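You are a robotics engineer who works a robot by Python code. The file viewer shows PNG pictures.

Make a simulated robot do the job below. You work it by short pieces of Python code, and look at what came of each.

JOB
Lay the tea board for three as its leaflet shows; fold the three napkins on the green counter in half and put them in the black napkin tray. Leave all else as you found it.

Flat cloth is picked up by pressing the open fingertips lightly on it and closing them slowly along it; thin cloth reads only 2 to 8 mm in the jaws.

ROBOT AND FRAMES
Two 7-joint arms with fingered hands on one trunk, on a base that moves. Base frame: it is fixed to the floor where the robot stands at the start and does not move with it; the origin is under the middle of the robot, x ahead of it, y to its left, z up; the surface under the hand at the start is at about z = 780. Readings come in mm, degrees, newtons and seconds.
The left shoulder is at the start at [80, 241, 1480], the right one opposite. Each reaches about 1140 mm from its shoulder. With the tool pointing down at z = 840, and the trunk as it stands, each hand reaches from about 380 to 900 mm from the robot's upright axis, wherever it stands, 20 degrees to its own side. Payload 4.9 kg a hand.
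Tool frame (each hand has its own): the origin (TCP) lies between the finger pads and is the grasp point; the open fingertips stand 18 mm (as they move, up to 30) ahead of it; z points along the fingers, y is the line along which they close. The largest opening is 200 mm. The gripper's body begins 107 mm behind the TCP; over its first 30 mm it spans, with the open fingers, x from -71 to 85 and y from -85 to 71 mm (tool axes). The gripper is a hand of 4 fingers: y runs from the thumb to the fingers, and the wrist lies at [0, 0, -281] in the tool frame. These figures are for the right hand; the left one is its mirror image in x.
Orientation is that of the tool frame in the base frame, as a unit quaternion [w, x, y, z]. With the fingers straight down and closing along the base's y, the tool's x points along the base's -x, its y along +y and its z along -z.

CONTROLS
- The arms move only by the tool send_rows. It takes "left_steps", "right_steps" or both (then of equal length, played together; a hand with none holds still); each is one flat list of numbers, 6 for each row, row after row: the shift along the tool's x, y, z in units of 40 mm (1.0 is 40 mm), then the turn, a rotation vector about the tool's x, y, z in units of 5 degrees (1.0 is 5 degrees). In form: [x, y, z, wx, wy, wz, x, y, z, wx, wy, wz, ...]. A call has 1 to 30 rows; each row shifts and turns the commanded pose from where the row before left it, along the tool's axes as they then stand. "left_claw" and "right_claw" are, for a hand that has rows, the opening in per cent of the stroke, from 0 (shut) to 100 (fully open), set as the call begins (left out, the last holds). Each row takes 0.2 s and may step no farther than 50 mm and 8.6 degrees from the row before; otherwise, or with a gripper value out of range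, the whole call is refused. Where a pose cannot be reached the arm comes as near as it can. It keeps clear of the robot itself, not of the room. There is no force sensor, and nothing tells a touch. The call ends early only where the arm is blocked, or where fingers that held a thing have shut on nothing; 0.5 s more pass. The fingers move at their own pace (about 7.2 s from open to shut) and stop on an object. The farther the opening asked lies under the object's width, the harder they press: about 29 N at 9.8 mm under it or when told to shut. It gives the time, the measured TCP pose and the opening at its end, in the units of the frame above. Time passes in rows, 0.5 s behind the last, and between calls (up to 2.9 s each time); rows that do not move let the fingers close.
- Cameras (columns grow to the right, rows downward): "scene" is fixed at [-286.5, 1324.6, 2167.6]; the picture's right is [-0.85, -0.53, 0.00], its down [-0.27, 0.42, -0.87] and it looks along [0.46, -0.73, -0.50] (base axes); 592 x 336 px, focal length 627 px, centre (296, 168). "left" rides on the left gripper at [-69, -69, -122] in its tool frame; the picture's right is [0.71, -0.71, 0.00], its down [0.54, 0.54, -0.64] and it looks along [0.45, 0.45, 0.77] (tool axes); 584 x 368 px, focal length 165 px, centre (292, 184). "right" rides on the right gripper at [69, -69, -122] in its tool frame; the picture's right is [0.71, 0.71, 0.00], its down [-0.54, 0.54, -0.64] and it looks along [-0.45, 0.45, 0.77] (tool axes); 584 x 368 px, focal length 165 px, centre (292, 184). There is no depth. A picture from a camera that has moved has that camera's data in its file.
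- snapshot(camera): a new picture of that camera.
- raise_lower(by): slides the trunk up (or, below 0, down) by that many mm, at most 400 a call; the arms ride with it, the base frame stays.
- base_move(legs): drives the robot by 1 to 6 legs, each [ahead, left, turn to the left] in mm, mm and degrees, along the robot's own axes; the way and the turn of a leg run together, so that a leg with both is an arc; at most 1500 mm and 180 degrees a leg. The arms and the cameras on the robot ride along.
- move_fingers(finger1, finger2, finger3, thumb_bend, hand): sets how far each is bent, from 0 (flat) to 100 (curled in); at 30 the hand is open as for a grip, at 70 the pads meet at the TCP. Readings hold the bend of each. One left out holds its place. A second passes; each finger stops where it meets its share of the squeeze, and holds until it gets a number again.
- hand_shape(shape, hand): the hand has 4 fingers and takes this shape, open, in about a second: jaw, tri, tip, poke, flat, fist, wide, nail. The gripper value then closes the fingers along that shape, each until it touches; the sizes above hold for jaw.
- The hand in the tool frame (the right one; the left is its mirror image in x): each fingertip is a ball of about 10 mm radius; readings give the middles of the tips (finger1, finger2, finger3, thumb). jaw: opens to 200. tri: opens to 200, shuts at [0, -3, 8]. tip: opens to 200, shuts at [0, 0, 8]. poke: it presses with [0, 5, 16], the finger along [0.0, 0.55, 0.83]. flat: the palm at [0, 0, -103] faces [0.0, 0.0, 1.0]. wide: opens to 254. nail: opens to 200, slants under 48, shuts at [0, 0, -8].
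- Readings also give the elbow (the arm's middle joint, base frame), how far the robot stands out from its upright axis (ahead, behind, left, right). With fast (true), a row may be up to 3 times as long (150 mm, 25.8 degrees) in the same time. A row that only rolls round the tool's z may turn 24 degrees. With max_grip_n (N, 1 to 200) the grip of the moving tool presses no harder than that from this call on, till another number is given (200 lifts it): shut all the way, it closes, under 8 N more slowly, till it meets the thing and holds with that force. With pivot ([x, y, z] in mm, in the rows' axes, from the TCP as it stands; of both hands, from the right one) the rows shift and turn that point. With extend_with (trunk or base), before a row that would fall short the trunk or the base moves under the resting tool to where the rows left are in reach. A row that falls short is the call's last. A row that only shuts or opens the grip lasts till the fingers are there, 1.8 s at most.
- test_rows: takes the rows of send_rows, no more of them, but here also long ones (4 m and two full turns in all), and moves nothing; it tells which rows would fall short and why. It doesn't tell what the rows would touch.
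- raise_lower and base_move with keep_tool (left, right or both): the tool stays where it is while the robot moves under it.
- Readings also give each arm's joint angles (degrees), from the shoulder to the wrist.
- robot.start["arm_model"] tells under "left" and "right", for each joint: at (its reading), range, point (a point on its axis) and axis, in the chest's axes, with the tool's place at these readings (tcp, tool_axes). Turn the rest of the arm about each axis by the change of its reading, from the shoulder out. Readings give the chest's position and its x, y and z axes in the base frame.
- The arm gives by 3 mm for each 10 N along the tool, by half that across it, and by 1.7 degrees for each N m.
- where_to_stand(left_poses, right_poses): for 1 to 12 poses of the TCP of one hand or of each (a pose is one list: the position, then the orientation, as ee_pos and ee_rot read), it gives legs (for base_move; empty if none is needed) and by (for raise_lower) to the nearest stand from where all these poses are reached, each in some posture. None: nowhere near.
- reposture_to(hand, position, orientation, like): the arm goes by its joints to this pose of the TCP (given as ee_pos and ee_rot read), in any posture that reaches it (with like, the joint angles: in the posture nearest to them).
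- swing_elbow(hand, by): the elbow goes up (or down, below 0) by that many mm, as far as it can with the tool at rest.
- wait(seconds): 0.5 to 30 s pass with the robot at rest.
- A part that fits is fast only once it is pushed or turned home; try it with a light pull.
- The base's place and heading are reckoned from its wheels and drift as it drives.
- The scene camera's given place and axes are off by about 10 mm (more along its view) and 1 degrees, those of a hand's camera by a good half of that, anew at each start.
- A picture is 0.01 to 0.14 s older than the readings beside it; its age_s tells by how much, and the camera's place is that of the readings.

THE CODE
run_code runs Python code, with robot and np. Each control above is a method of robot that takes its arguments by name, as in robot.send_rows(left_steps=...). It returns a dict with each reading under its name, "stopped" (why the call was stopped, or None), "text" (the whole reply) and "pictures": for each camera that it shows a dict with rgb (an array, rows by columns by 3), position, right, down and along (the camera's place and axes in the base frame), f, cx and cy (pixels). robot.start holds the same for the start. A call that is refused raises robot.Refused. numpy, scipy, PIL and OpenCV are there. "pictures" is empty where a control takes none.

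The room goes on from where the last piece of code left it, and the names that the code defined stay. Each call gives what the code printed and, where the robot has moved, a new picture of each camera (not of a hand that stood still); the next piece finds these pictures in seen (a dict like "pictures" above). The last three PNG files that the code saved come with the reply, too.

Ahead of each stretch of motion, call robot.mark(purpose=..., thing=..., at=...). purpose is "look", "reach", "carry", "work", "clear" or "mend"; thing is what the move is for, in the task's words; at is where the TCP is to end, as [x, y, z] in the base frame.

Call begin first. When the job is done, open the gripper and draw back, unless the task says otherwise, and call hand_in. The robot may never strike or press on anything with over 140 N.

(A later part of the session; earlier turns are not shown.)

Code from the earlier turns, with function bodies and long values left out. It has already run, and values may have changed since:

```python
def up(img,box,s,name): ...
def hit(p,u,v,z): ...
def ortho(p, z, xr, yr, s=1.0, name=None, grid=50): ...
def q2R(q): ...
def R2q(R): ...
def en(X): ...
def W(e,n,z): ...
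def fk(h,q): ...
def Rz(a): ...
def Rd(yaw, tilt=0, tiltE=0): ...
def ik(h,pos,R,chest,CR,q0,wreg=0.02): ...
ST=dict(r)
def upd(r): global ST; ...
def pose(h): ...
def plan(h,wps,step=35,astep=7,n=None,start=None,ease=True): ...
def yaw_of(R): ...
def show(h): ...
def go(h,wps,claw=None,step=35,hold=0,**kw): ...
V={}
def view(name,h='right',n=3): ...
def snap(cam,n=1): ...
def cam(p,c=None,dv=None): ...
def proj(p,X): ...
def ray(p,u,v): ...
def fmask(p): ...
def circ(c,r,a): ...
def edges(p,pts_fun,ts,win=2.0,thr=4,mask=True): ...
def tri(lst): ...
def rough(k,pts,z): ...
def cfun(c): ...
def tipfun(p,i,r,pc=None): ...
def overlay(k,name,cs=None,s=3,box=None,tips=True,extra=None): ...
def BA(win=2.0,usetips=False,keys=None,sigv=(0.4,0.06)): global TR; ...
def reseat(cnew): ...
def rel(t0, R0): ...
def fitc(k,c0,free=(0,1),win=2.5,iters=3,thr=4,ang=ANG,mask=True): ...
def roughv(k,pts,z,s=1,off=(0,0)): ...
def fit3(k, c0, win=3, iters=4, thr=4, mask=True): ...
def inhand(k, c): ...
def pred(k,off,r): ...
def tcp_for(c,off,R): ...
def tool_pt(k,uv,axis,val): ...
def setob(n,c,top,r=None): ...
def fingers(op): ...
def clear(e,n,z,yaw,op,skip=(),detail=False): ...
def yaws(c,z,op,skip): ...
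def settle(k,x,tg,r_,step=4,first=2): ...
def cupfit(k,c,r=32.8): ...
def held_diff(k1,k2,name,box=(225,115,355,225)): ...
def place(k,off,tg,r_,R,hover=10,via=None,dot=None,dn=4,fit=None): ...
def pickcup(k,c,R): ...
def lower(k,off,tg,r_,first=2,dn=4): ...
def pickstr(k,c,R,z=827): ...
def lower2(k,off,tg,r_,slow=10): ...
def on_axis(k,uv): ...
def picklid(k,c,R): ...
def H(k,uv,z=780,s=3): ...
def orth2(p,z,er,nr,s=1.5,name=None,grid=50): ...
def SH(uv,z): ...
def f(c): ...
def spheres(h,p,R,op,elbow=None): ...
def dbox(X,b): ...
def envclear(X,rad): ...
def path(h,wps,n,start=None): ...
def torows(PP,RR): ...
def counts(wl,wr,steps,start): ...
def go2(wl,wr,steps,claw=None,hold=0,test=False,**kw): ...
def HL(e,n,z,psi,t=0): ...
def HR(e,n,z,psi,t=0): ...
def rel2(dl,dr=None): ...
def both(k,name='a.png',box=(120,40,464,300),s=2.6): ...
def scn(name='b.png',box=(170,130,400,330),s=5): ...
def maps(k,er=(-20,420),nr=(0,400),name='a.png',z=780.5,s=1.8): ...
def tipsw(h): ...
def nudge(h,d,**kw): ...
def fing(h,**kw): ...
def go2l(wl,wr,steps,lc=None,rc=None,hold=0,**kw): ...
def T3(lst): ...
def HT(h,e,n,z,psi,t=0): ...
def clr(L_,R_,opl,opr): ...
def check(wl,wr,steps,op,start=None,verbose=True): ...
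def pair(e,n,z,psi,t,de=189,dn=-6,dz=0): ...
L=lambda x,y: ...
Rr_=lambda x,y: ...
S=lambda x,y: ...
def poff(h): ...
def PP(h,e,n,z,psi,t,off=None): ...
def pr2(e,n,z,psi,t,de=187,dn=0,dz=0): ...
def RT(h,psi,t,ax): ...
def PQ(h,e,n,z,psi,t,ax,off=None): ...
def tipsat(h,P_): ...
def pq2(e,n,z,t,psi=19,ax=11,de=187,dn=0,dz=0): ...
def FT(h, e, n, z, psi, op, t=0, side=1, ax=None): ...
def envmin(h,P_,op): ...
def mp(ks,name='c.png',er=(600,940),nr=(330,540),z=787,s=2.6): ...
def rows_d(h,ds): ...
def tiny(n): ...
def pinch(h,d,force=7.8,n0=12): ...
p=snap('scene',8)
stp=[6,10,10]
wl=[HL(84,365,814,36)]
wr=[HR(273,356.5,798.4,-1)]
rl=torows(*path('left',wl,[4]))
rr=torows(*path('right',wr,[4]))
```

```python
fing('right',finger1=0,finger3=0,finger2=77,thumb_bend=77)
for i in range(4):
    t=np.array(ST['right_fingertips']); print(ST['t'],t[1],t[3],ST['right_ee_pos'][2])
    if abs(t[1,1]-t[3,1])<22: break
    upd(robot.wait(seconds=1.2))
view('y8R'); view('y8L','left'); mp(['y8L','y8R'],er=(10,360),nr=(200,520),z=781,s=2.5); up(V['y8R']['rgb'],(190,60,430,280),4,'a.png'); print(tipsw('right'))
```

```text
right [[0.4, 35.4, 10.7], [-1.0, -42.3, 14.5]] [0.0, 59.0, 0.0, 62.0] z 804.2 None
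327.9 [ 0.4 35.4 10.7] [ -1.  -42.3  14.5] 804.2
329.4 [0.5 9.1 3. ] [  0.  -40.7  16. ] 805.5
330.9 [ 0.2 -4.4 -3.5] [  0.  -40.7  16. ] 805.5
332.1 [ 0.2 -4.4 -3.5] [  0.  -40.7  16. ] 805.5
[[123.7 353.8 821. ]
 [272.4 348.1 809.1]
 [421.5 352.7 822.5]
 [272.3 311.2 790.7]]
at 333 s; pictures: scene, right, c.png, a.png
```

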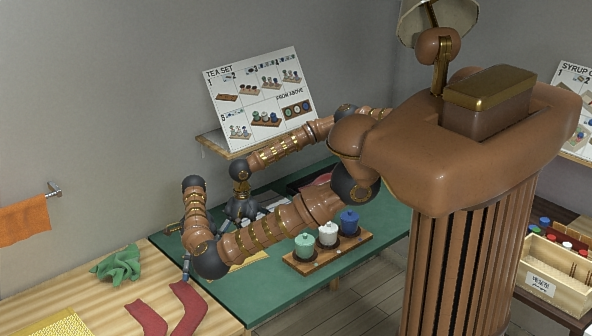

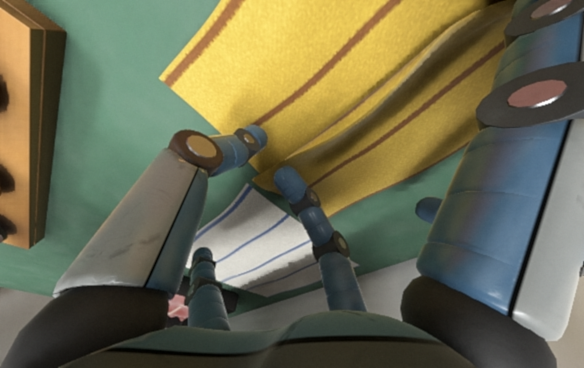

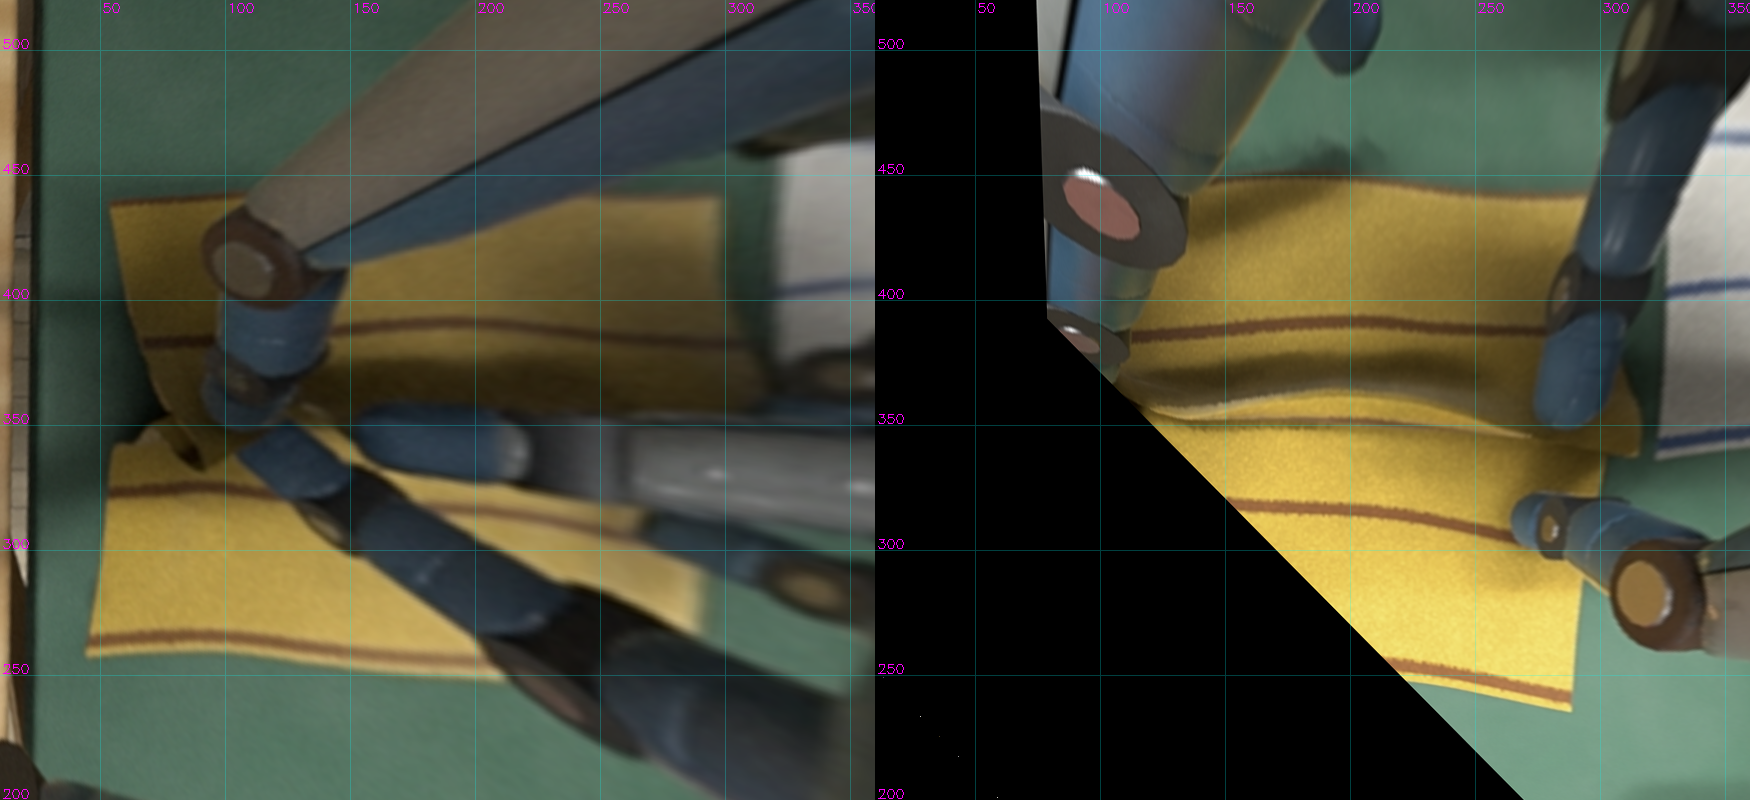

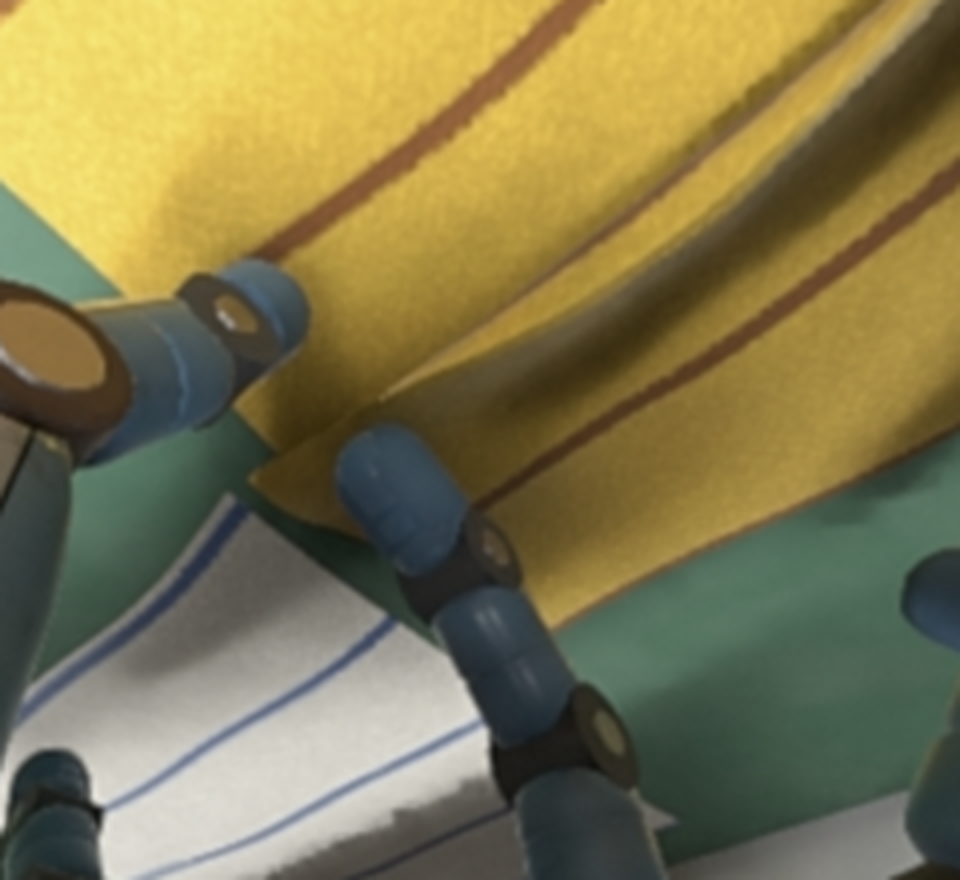

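```python
robot.mark(purpose='mend',thing='yellow napkin',at=[float(x) for x in W(273,352,800)])
rows=rows_d('right',[(0,0,7),(0,0,5),(0,-2,0),(0,-3,0),(0,-3,0),(0,-2,0),(0,-1,0),(0,-0.5,0),(0,-0.5,0)])
r=upd(robot.send_rows(right_steps=rows,right_claw=24,max_grip_n=10)); show('right'); print(ST['right_fingertips'],tipsw('right'))
view('y9R'); view('y9L','left'); mp(['y9L','y9R'],er=(10,360),nr=(200,520),z=781,s=2.5); up(V['y9R']['rgb'],(190,60,430,280),4,'a.png')
```

```text
right t 335.2 enz [272.8 344.  810.9] yaw -90.6 zaxis [-0.003, -0.0, -1.0] open 46.0 q [0.1, 77.3, -106.6, 69.2, 83.2, -69.9, 73.2] stopped None
[[145.8, 0.1, -13.1], [0.0, 34.0, 8.9], [-145.6, -0.2, -12.8], [0.1, -32.3, 8.5]] [[127.  345.7 824.4]
 [273.2 378.  802. ]
 [418.4 342.1 823.3]
 [272.3 311.7 802.4]]
at 335 s; pictures: scene, right, c.png, a.png
```

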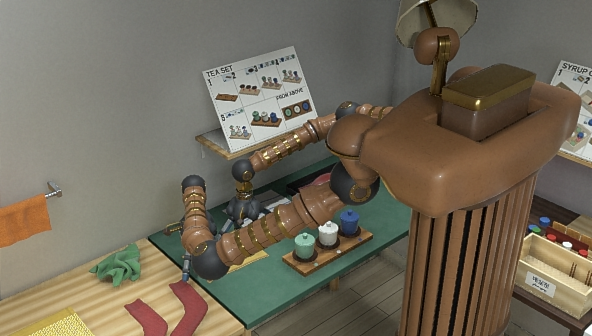

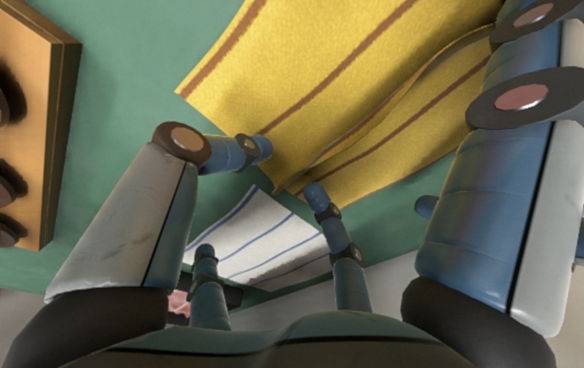

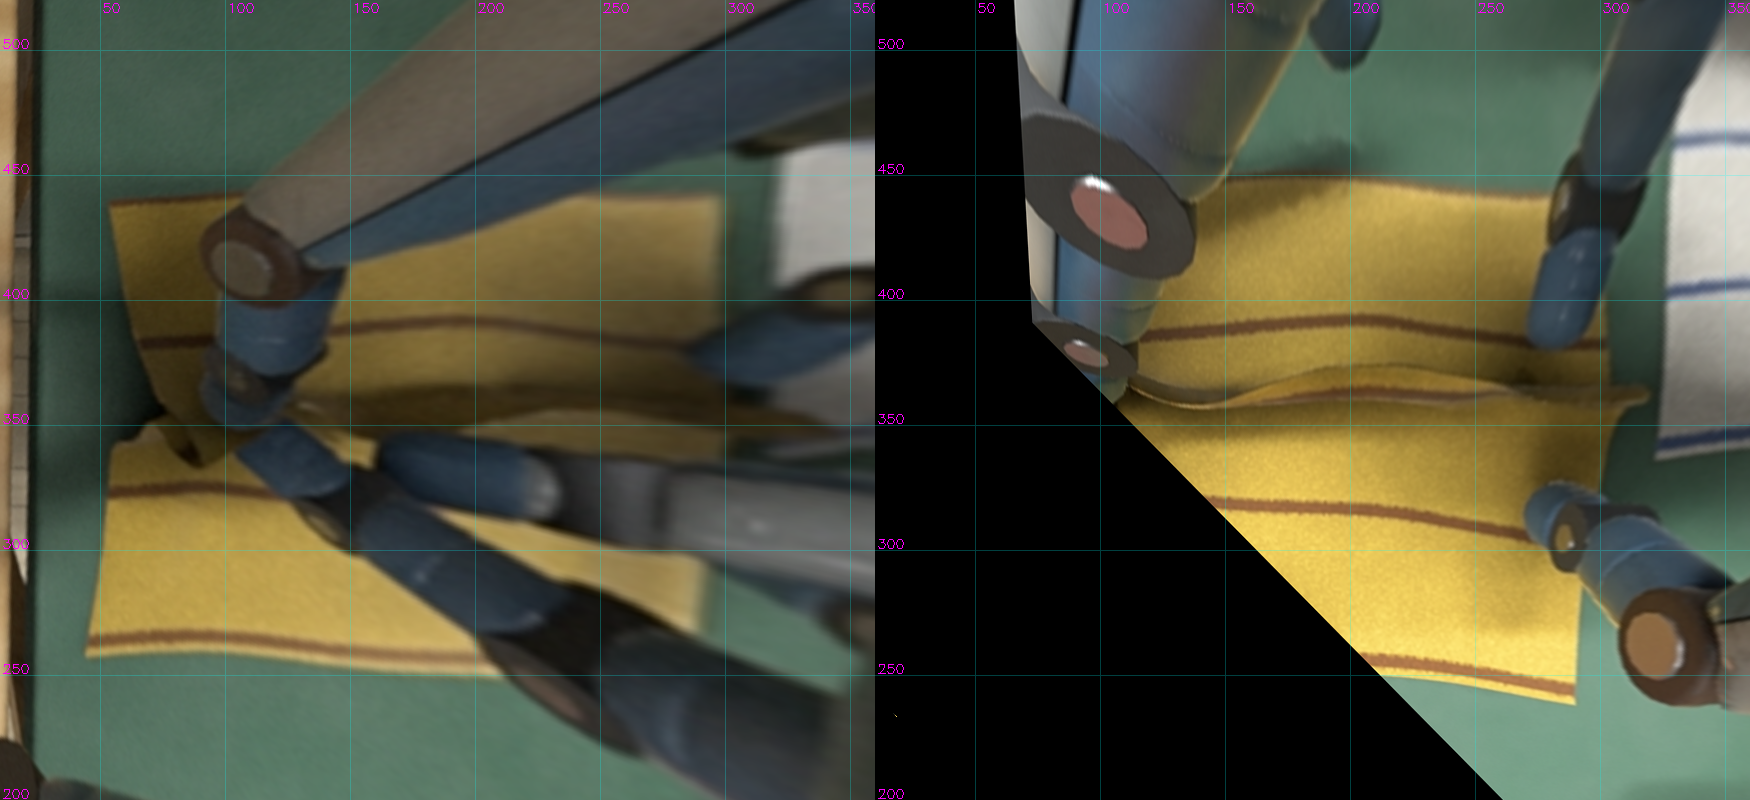

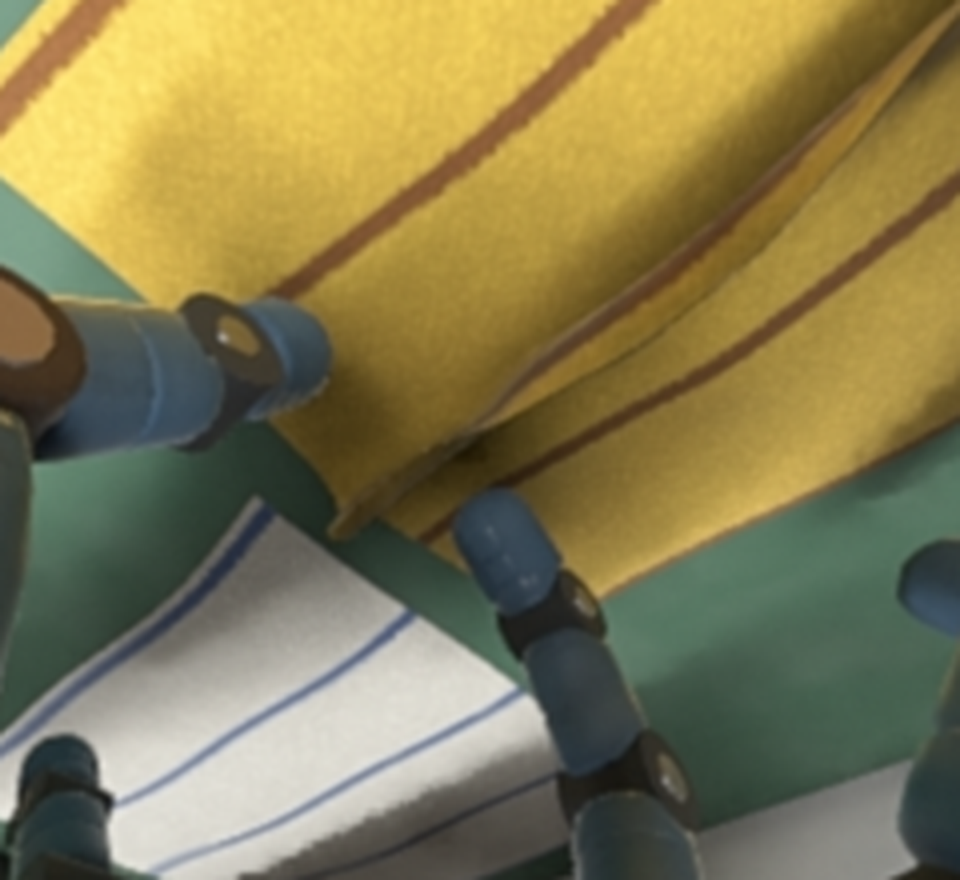

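```python
w=HR(273,353,801.0,-1,1.5)
r=upd(robot.send_rows(right_steps=torows(*path('right',[w],[3])))); show('right'); print(tipsw('right')[1::2])
def close(h,n,force=10,d=(0.25,0,0)):
    ds=[tuple(np.array(d)*(1 if i<n//2 else -1)) for i in range(n)]
    r=upd(robot.send_rows(**{h+'_steps':rows_d(h,ds),h+'_claw':0},max_grip_n=force))
    for i in range(4):
        t=np.array(ST[h+'_fingertips']); print(ST['t'],ST[h+'_opening'],ST[h+'_ee_pos'][2],t[1],t[3],t[0],ST['stopped'])
        if abs(t[1,1]-t[3,1])<22: return True
        upd(robot.wait(seconds=0.5))
    return False
ok=close('right',8)
if ok: fing('right',finger1=0,finger3=0,finger2=76,thumb_bend=76)
view('yaR'); view('yaL','left'); mp(['yaL','yaR'],er=(10,360),nr=(200,520),z=781,s=2.5); up(V['yaR']['rgb'],(190,60,430,280),4,'a.png'); print(tipsw('right'))
```

```text
right t 336.2 enz [272.2 352.8 800.8] yaw -91.1 zaxis [0.001, 0.027, -1.0] open 46.4 q [-0.7, 77.3, -107.9, 67.8, 82.6, -68.2, 73.5] stopped None
[[272.8 387.  792.8]
 [271.5 320.7 791.4]]
340.2 6.6 800.4 [0.2 0.4 6.9] [  0.2 -18.8   7.2] [116.1   0.7   5.6] None
right [[-0.1, 9.1, 10.6], [0.2, -10.7, 7.1]] [17.0, 69.0, 16.0, 69.0] z 801.8 None
[[142.5 354.  804.8]
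 [273.  361.4 791.5]
 [403.3 349.3 805.1]
 [272.3 341.5 794.4]]
at 342 s; pictures: scene, right, c.png, a.png
```

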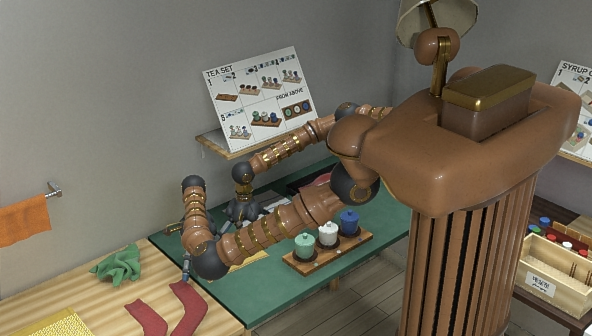

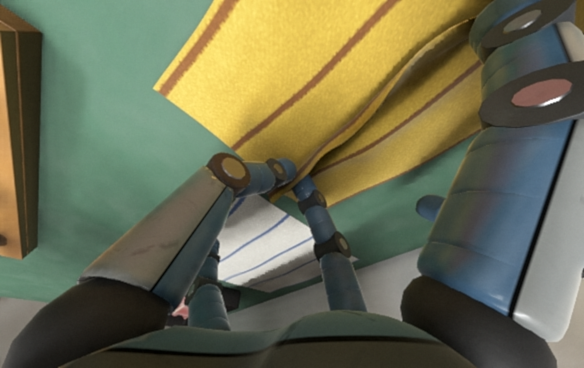

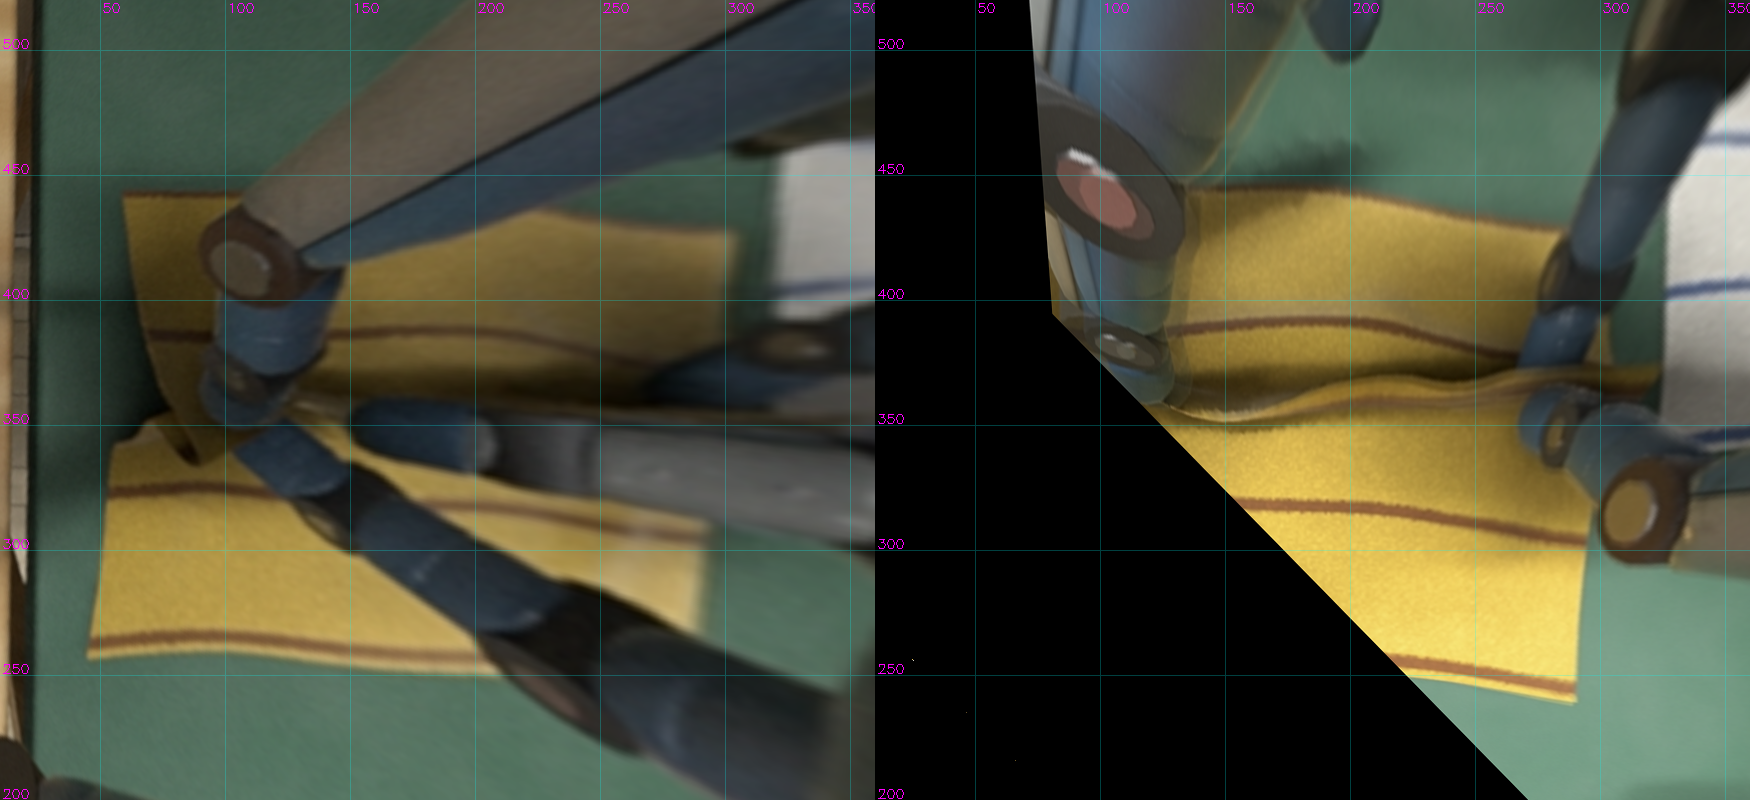

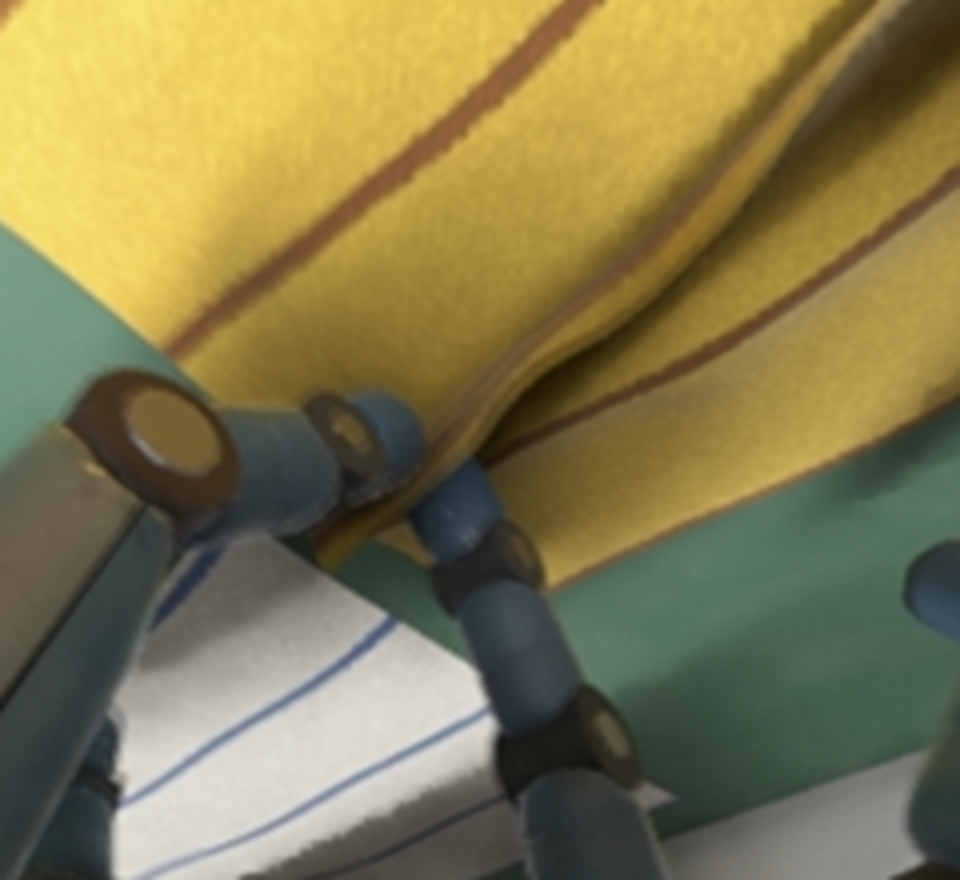

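```python
print(ST['left_fingertips'],ST['right_fingertips'])
def pq2(e,n,z,t,psi=19,ax=11,de=188,dn=0,dz=0): return PQ('left',e,n,z,psi,t,ax),PQ('right',e+de,n+dn,z+dz,psi,t,ax)
P=[(PQ('left',89,352,830,33,0,0),PQ('right',274,349,822,4,0,0)),pq2(90,335,880,4,ax=0,de=187),pq2(110,315,925,9,ax=0)]
wl=[a for a,b in P]; wr=[b for a,b in P]; stp=[9,16,20]
check(wl,wr,stp,(0,0))
robot.mark(purpose='work',thing='yellow napkin',at=[float(x) for x in wl[-1][0]])
go2l(wl,wr,stp)
print(ST['left_fingertips'],ST['right_fingertips'])
both('yb','a.png',box=(120,0,520,300),s=2.2); p=scn('b.png',box=(150,170,350,320)); V['ybS']=p
```

```text
[[-138.5, 0.0, -10.0], [0.4, 18.7, 7.8], [139.5, 0.8, -10.1], [-0.3, 0.5, 1.1]] [[130.2, -0.3, -3.0], [-0.1, 9.1, 10.6], [-130.6, -0.2, -3.3], [0.2, -10.7, 7.1]]
rows [4, 4, 3] {('left', 'sock'): (23.8, 0), ('right', 'shelf'): (22.2, 4)} hands [8, 7, 6, 5, 5, 5, 8, 12, 17, 17, 18, 18] {'left': [63.0, 62.0, -88.0, 111.0, 58.0, -95.0, -117.0], 'right': [8.0, 89.0, -107.0, 93.0, 79.0, -72.0, 69.0]}
left t 345.2 enz [107.1 322.9 930.9] yaw 108.9 zaxis [-0.007, 0.152, -0.988] open 125.2 q [63.6, 62.7, -87.8, 111.7, 58.3, -95.5, -117.2] stopped None
right t 345.2 enz [298.2 314.5 932.6] yaw -71.3 zaxis [0.0, 0.152, -0.988] open 123.6 q [7.8, 89.3, -106.7, 93.1, 78.9, -72.9, 69.7] stopped None
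[[-138.5, 0.0, -10.0], [0.4, 18.7, 7.8], [139.5, 0.8, -10.1], [-0.3, 0.5, 1.1]] [[137.8, -0.7, -8.9], [-0.1, 15.0, 12.4], [-139.5, -0.6, -9.8], [0.1, -2.0, 2.9]]
at 347 s; pictures: scene, right, left, a.png, b.png
```

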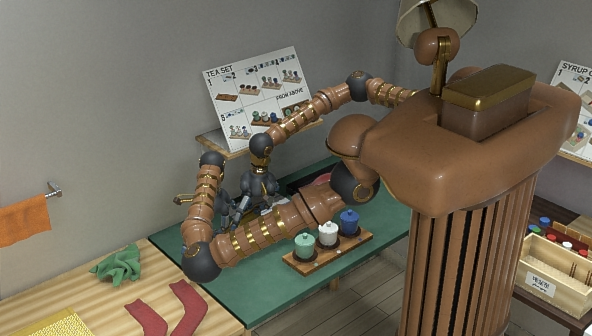

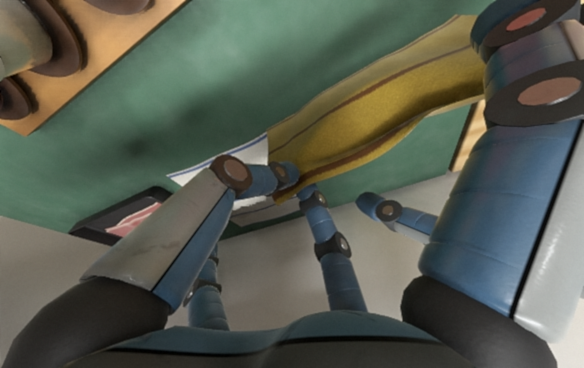

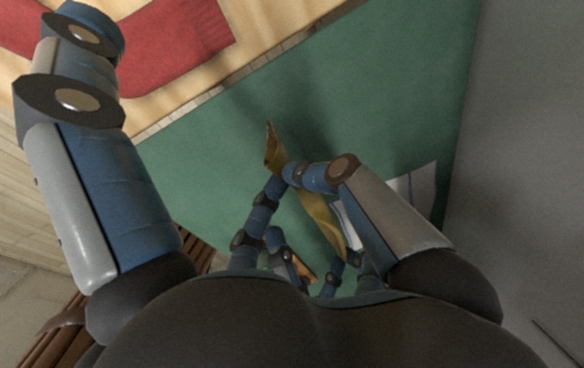

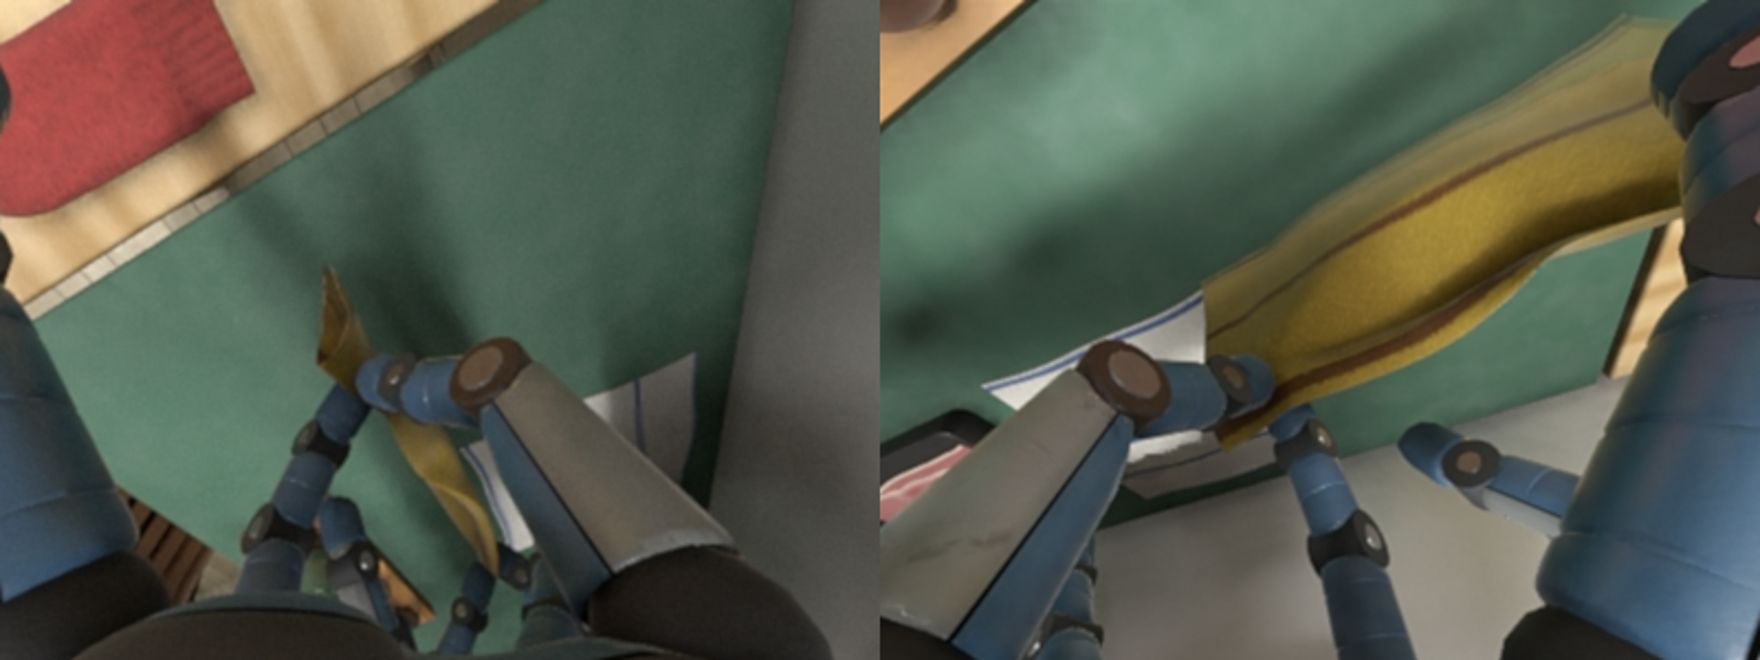

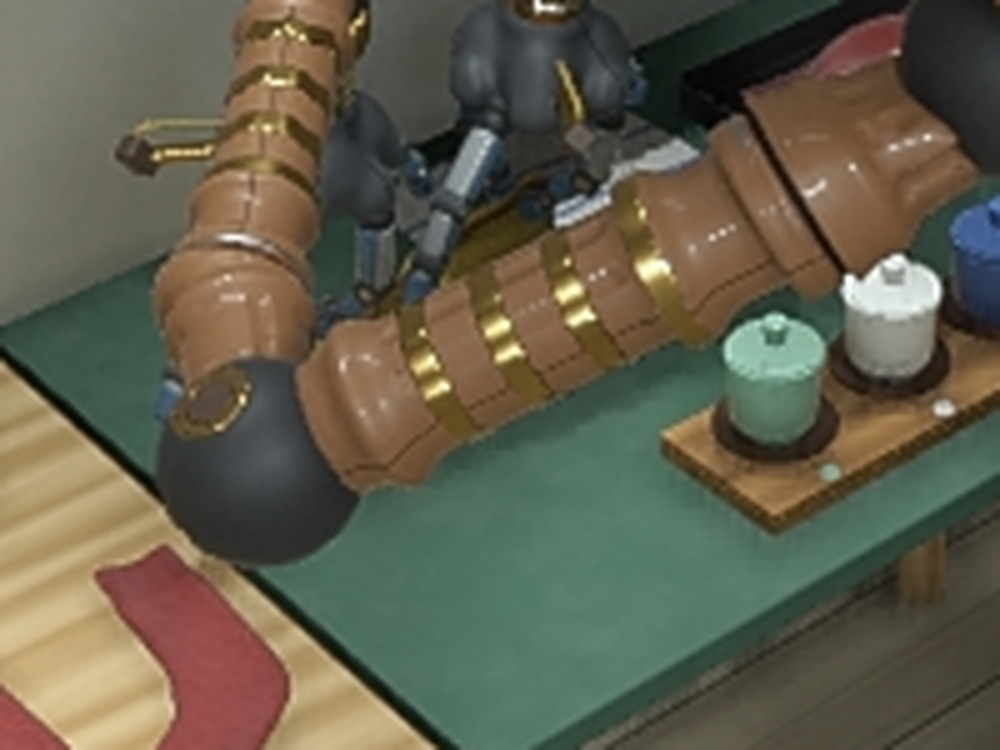

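```python
P=[pq2(330,305,930,16,ax=4),pq2(600,302,928,24,ax=9),pq2(668,312,915,26),pq2(670,345,890,26),pq2(670,385,862,26),pq2(670,420,836,26),pq2(670,444,819,26,dn=2)]
wl=[a for a,b in P]; wr=[b for a,b in P]; stp=[38,39,24,15,13,11,10]
check(wl,wr,stp,(0,0))
print(go2(wl,wr,stp,test=True)[:200]); print(tipsat('left',wl[-1]),tipsat('right',wr[-1]))
```

```text
rows [6, 7, 3, 3, 4, 4, 4] {('right', 'trN'): (24.4, 31)} hands [18, 18, 19, 19, 19, 20, 20, 19, 19, 18, 18, 17, 17, 16, 15, 15, 14, 14, 14, 14, 14, 14, 14, 14, 14, 14, 14, 14, 14, 14, 14, 14] {'left': [-17.0, 65.0, -80.0, 49.0, 38.0, -76.0, -90.0], 'right': [57.0, 91.0, -128.0, 90.0, 72.0, -29.0, 29.0]}
every row is in reach
left fingertips at the last pose, as now bent (base frame): [[839.0, -444.0, 832.0], [834.0, -584.0, 817.0], [847.0, -722.0, 849.0], [848.0, -583.0, 830.0]]
right fingertips at t
[[536.9 402.7 827.7]
 [672.8 437.8 812.1]
 [800.7 488.7 844.4]
 [667.2 450.2 825.9]] [[730.9 389.8 822.3]
 [855.1 455.3 818.4]
 [993.9 476.  840.1]
 [860.9 436.7 819.6]]
at 347 s; pictures: scene
```

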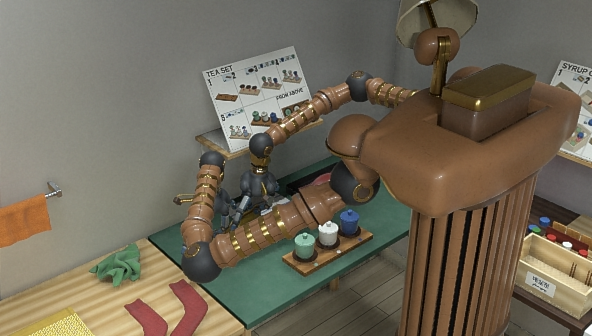

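```python
robot.mark(purpose='carry',thing='yellow napkin',at=[float(x) for x in wl[-1][0]])
go2l(wl[:3],wr[:3],stp[:3])
print(ST['left_fingertips'][1::2],ST['right_fingertips'][1::2])
both('yc','b.png',box=(120,0,520,300),s=2.2)
```

```text
left t 351.1 enz [666.6 320.4 923.1] yaw 108.4 zaxis [-0.082, 0.43, -0.899] open 125.2 q [-6.6, 64.1, -81.6, 84.9, 37.2, -98.5, -75.9] stopped None
right t 351.1 enz [859.2 303.2 919.1] yaw -71.9 zaxis [-0.08, 0.437, -0.896] open 123.6 q [73.5, 101.4, -124.0, 119.5, 56.9, -35.6, 44.8] stopped None
[[0.4, 18.7, 7.8], [-0.3, 0.5, 1.1]] [[-0.1, 15.0, 12.4], [0.1, -2.0, 2.9]]
at 352 s; pictures: scene, right, left, b.png
```

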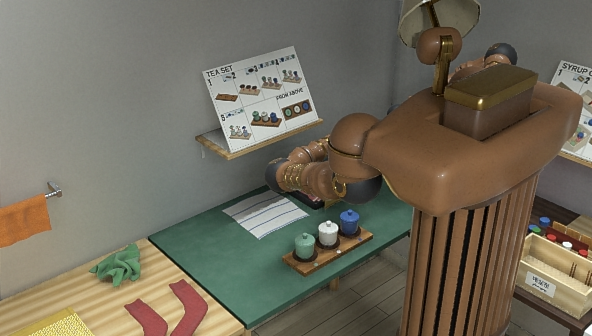

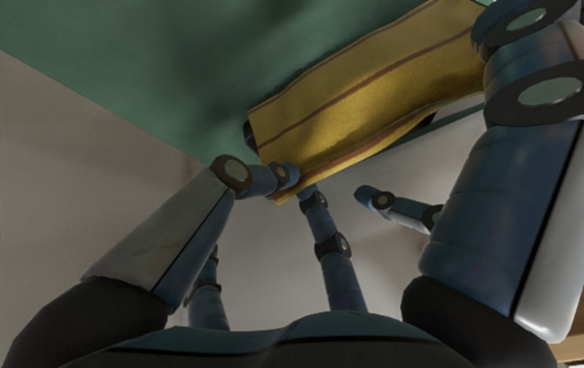

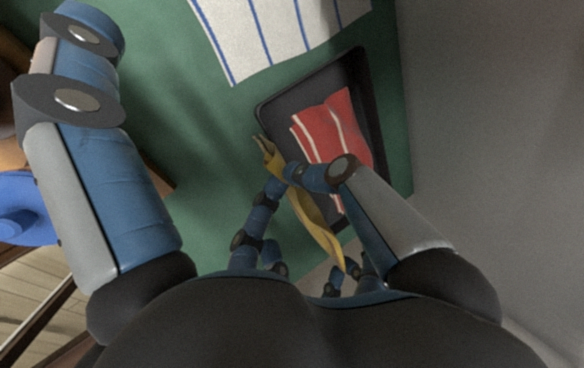

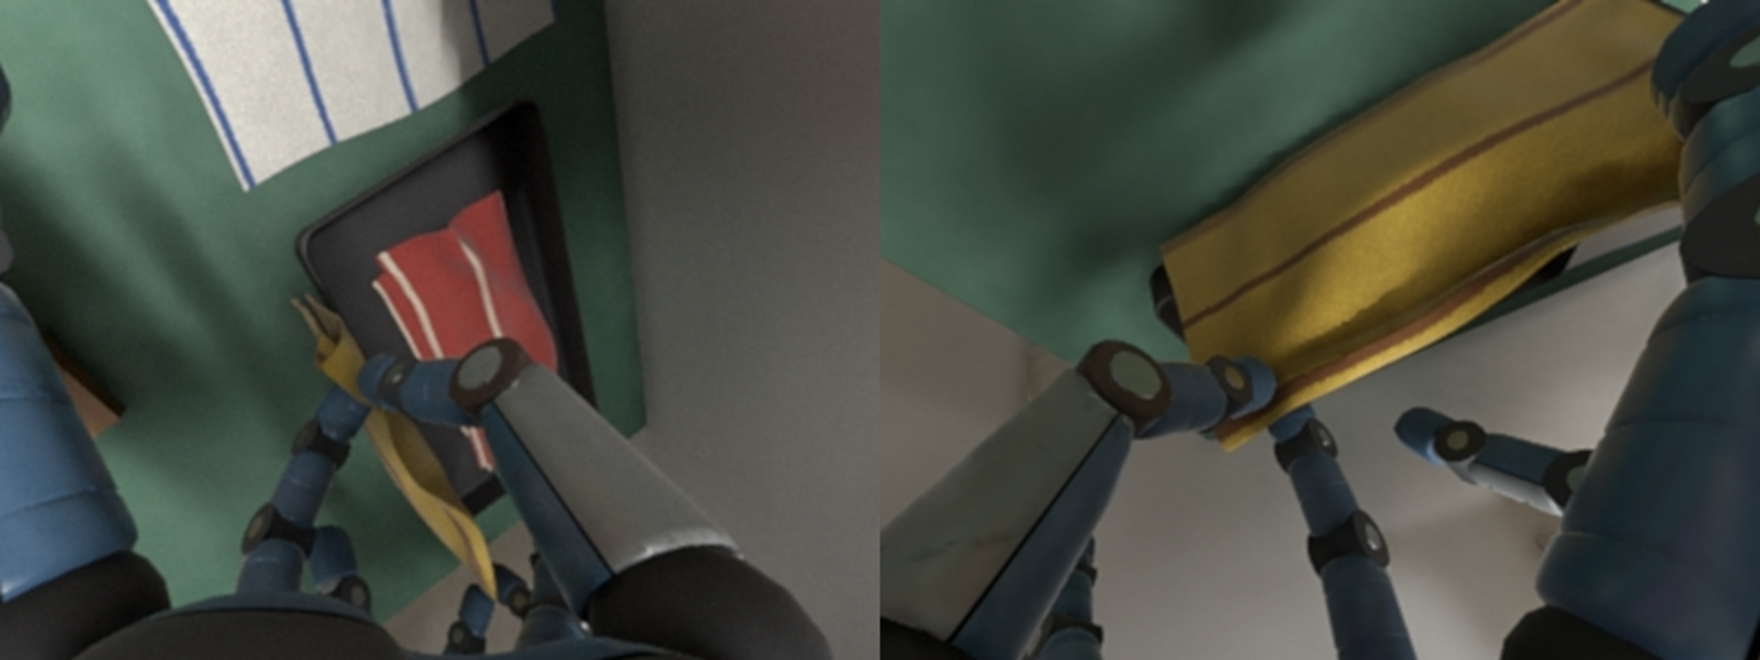

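```python
go2l(wl[3:],wr[3:],stp[3:])
print(tipsw('left')[1::2],tipsw('right')[1::2])
both('yd','a.png',box=(120,0,520,300),s=2.2); mp(['ydL','ydR'],er=(600,940),nr=(310,540),z=795)
```

```text
left t 356.4 enz [666.5 450.2 827.3] yaw 108.0 zaxis [-0.082, 0.432, -0.898] open 125.2 q [-14.2, 64.1, -80.6, 53.1, 37.3, -76.8, -89.3] stopped None
right t 356.4 enz [859.5 437.6 823.4] yaw -71.8 zaxis [-0.086, 0.43, -0.899] open 123.6 q [58.8, 89.2, -125.4, 91.8, 68.4, -31.7, 29.7] stopped None
[[671.9 437.8 812.2]
 [666.2 450.1 826.1]] [[854.  455.7 818.8]
 [859.8 437.1 819.9]]
at 356 s; pictures: scene, right, left, a.png, c.png
```

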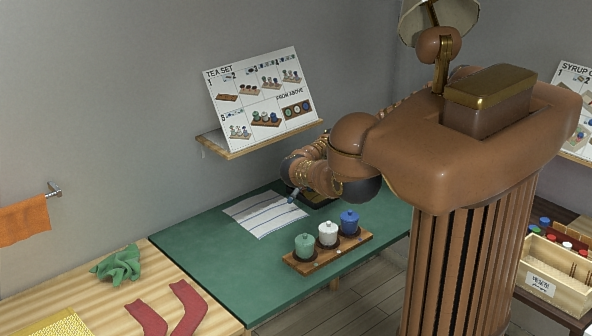

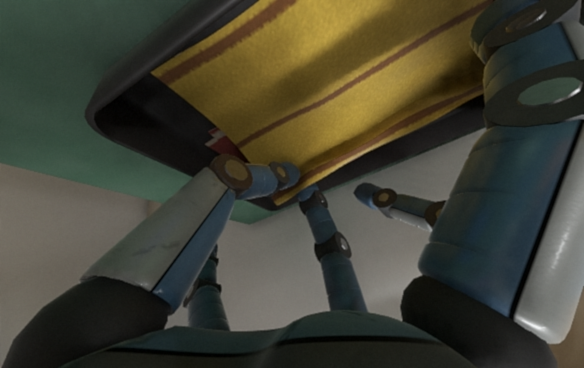

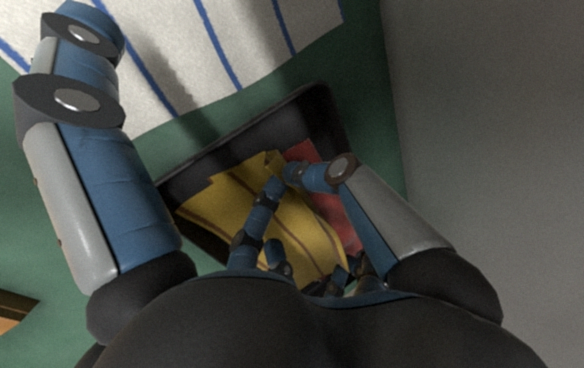

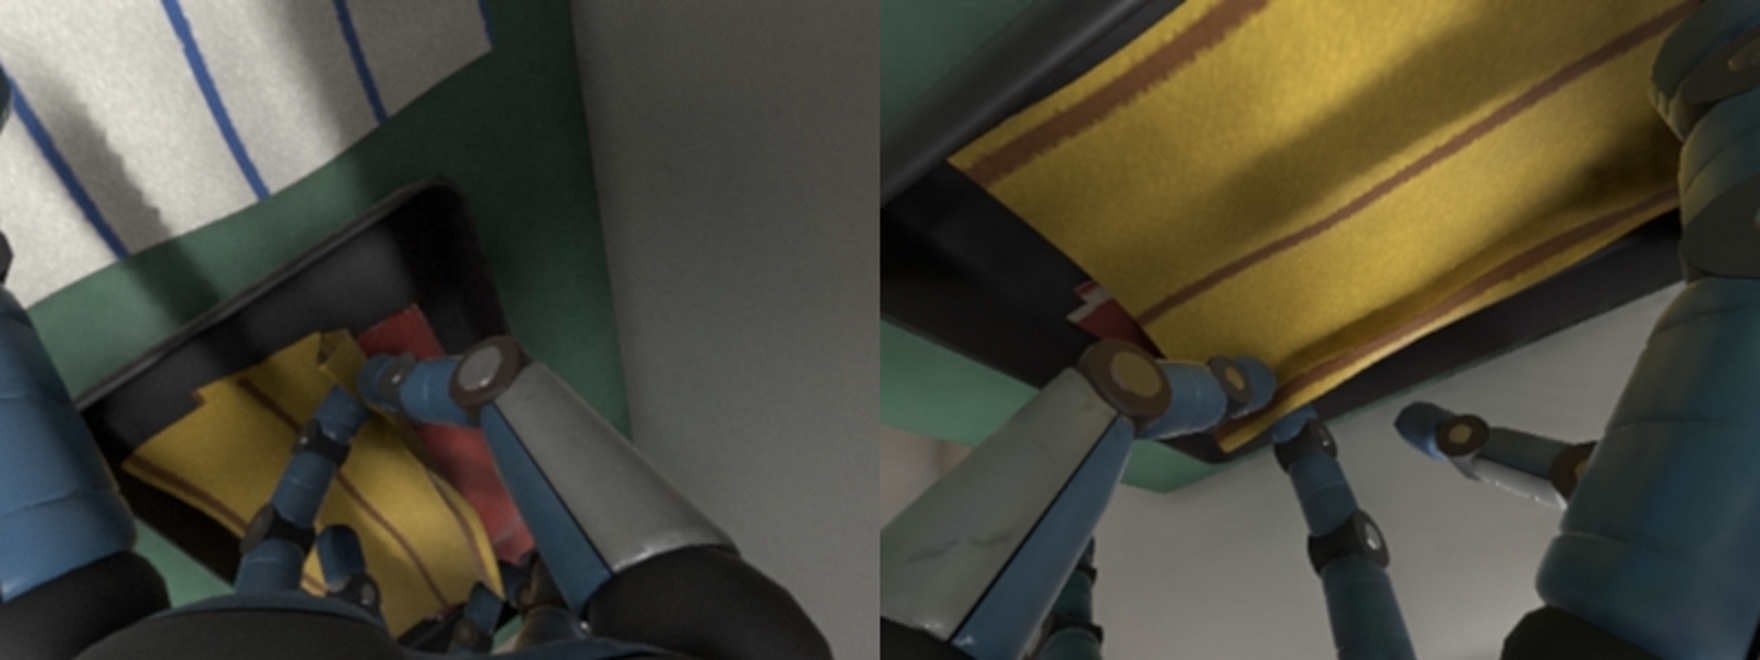

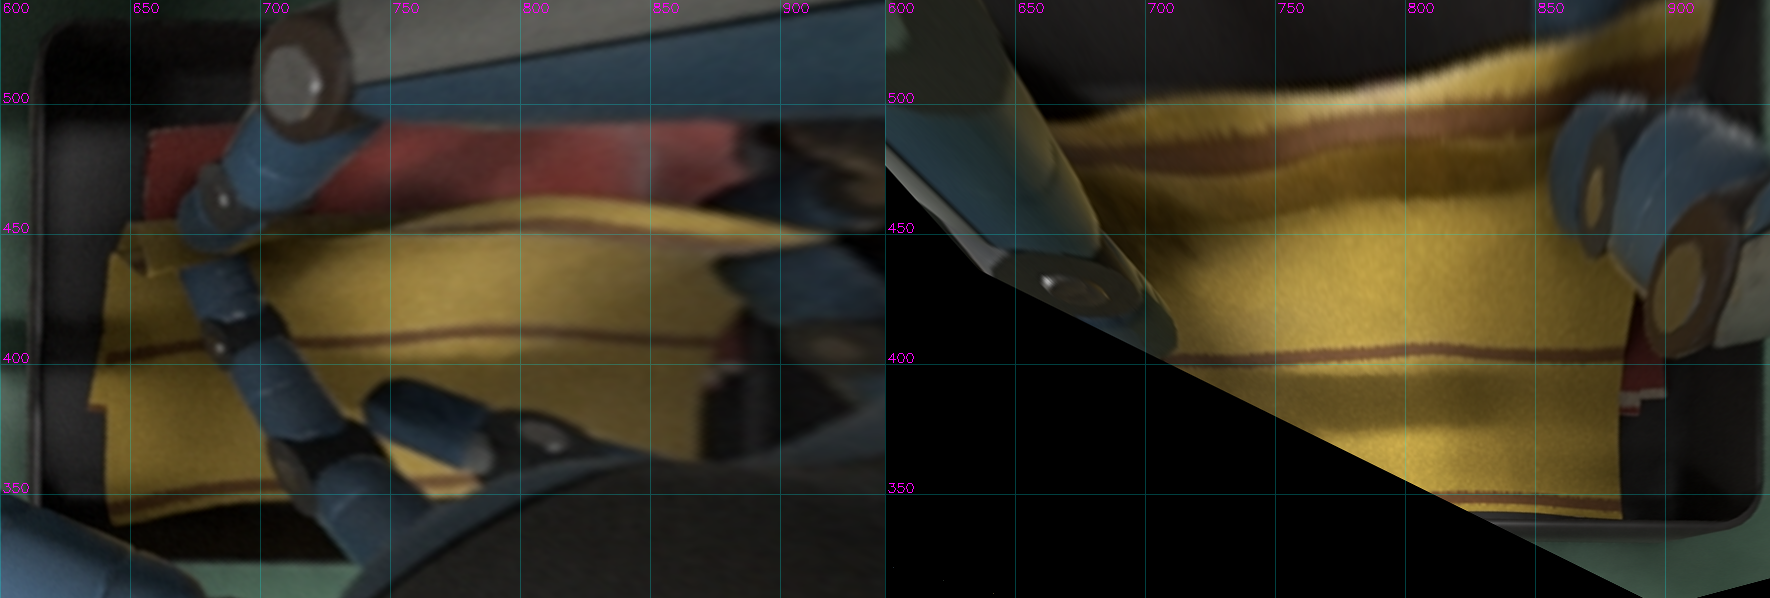

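```python
robot.mark(purpose='work',thing='yellow napkin',at=[float(x) for x in W(667,490,827)])
dl=[(0,0.5,0),(0,1,0),(0,2,0),(0,3.5,0),(0,4.5,0),(0,4.5,0),(0,4.5,0),(0,4.5,0)]
dr=[(0,1.5,0.5),(0,3,0.5),(0,4.5,0.5),(0,6,0.5),(0,7,0),(0,6,0),(0,4.5,0),(0,4.5,0)]
r=upd(robot.send_rows(left_steps=rows_d('left',dl),right_steps=rows_d('right',dr),left_claw=8,right_claw=8)); show('left'); show('right')
print(tipsw('left'),tipsw('right'))
both('ye','a.png',box=(120,0,520,300),s=2.2); mp(['yeL','yeR'],er=(600,940),nr=(310,540),z=795)
```

```text
left t 358.7 enz [666.5 475.2 827.1] yaw 108.0 zaxis [-0.082, 0.432, -0.898] open 15.6 q [-16.8, 65.4, -79.1, 46.0, 38.6, -73.8, -92.9] stopped None
right t 358.7 enz [859.3 474.5 825. ] yaw -71.8 zaxis [-0.086, 0.43, -0.899] open 16.0 q [55.1, 88.8, -124.6, 85.4, 75.4, -31.5, 23.6] stopped None
[[528.8 425.5 829.7]
 [670.9 464.1 812.7]
 [807.1 515.  847.9]
 [660.2 494.2 828.1]] [[724.7 425.7 826.4]
 [852.4 493.2 824.7]
 [999.  513.7 845.9]
 [864.5 461.9 810.4]]
at 359 s; pictures: scene, right, left, a.png, c.png
```

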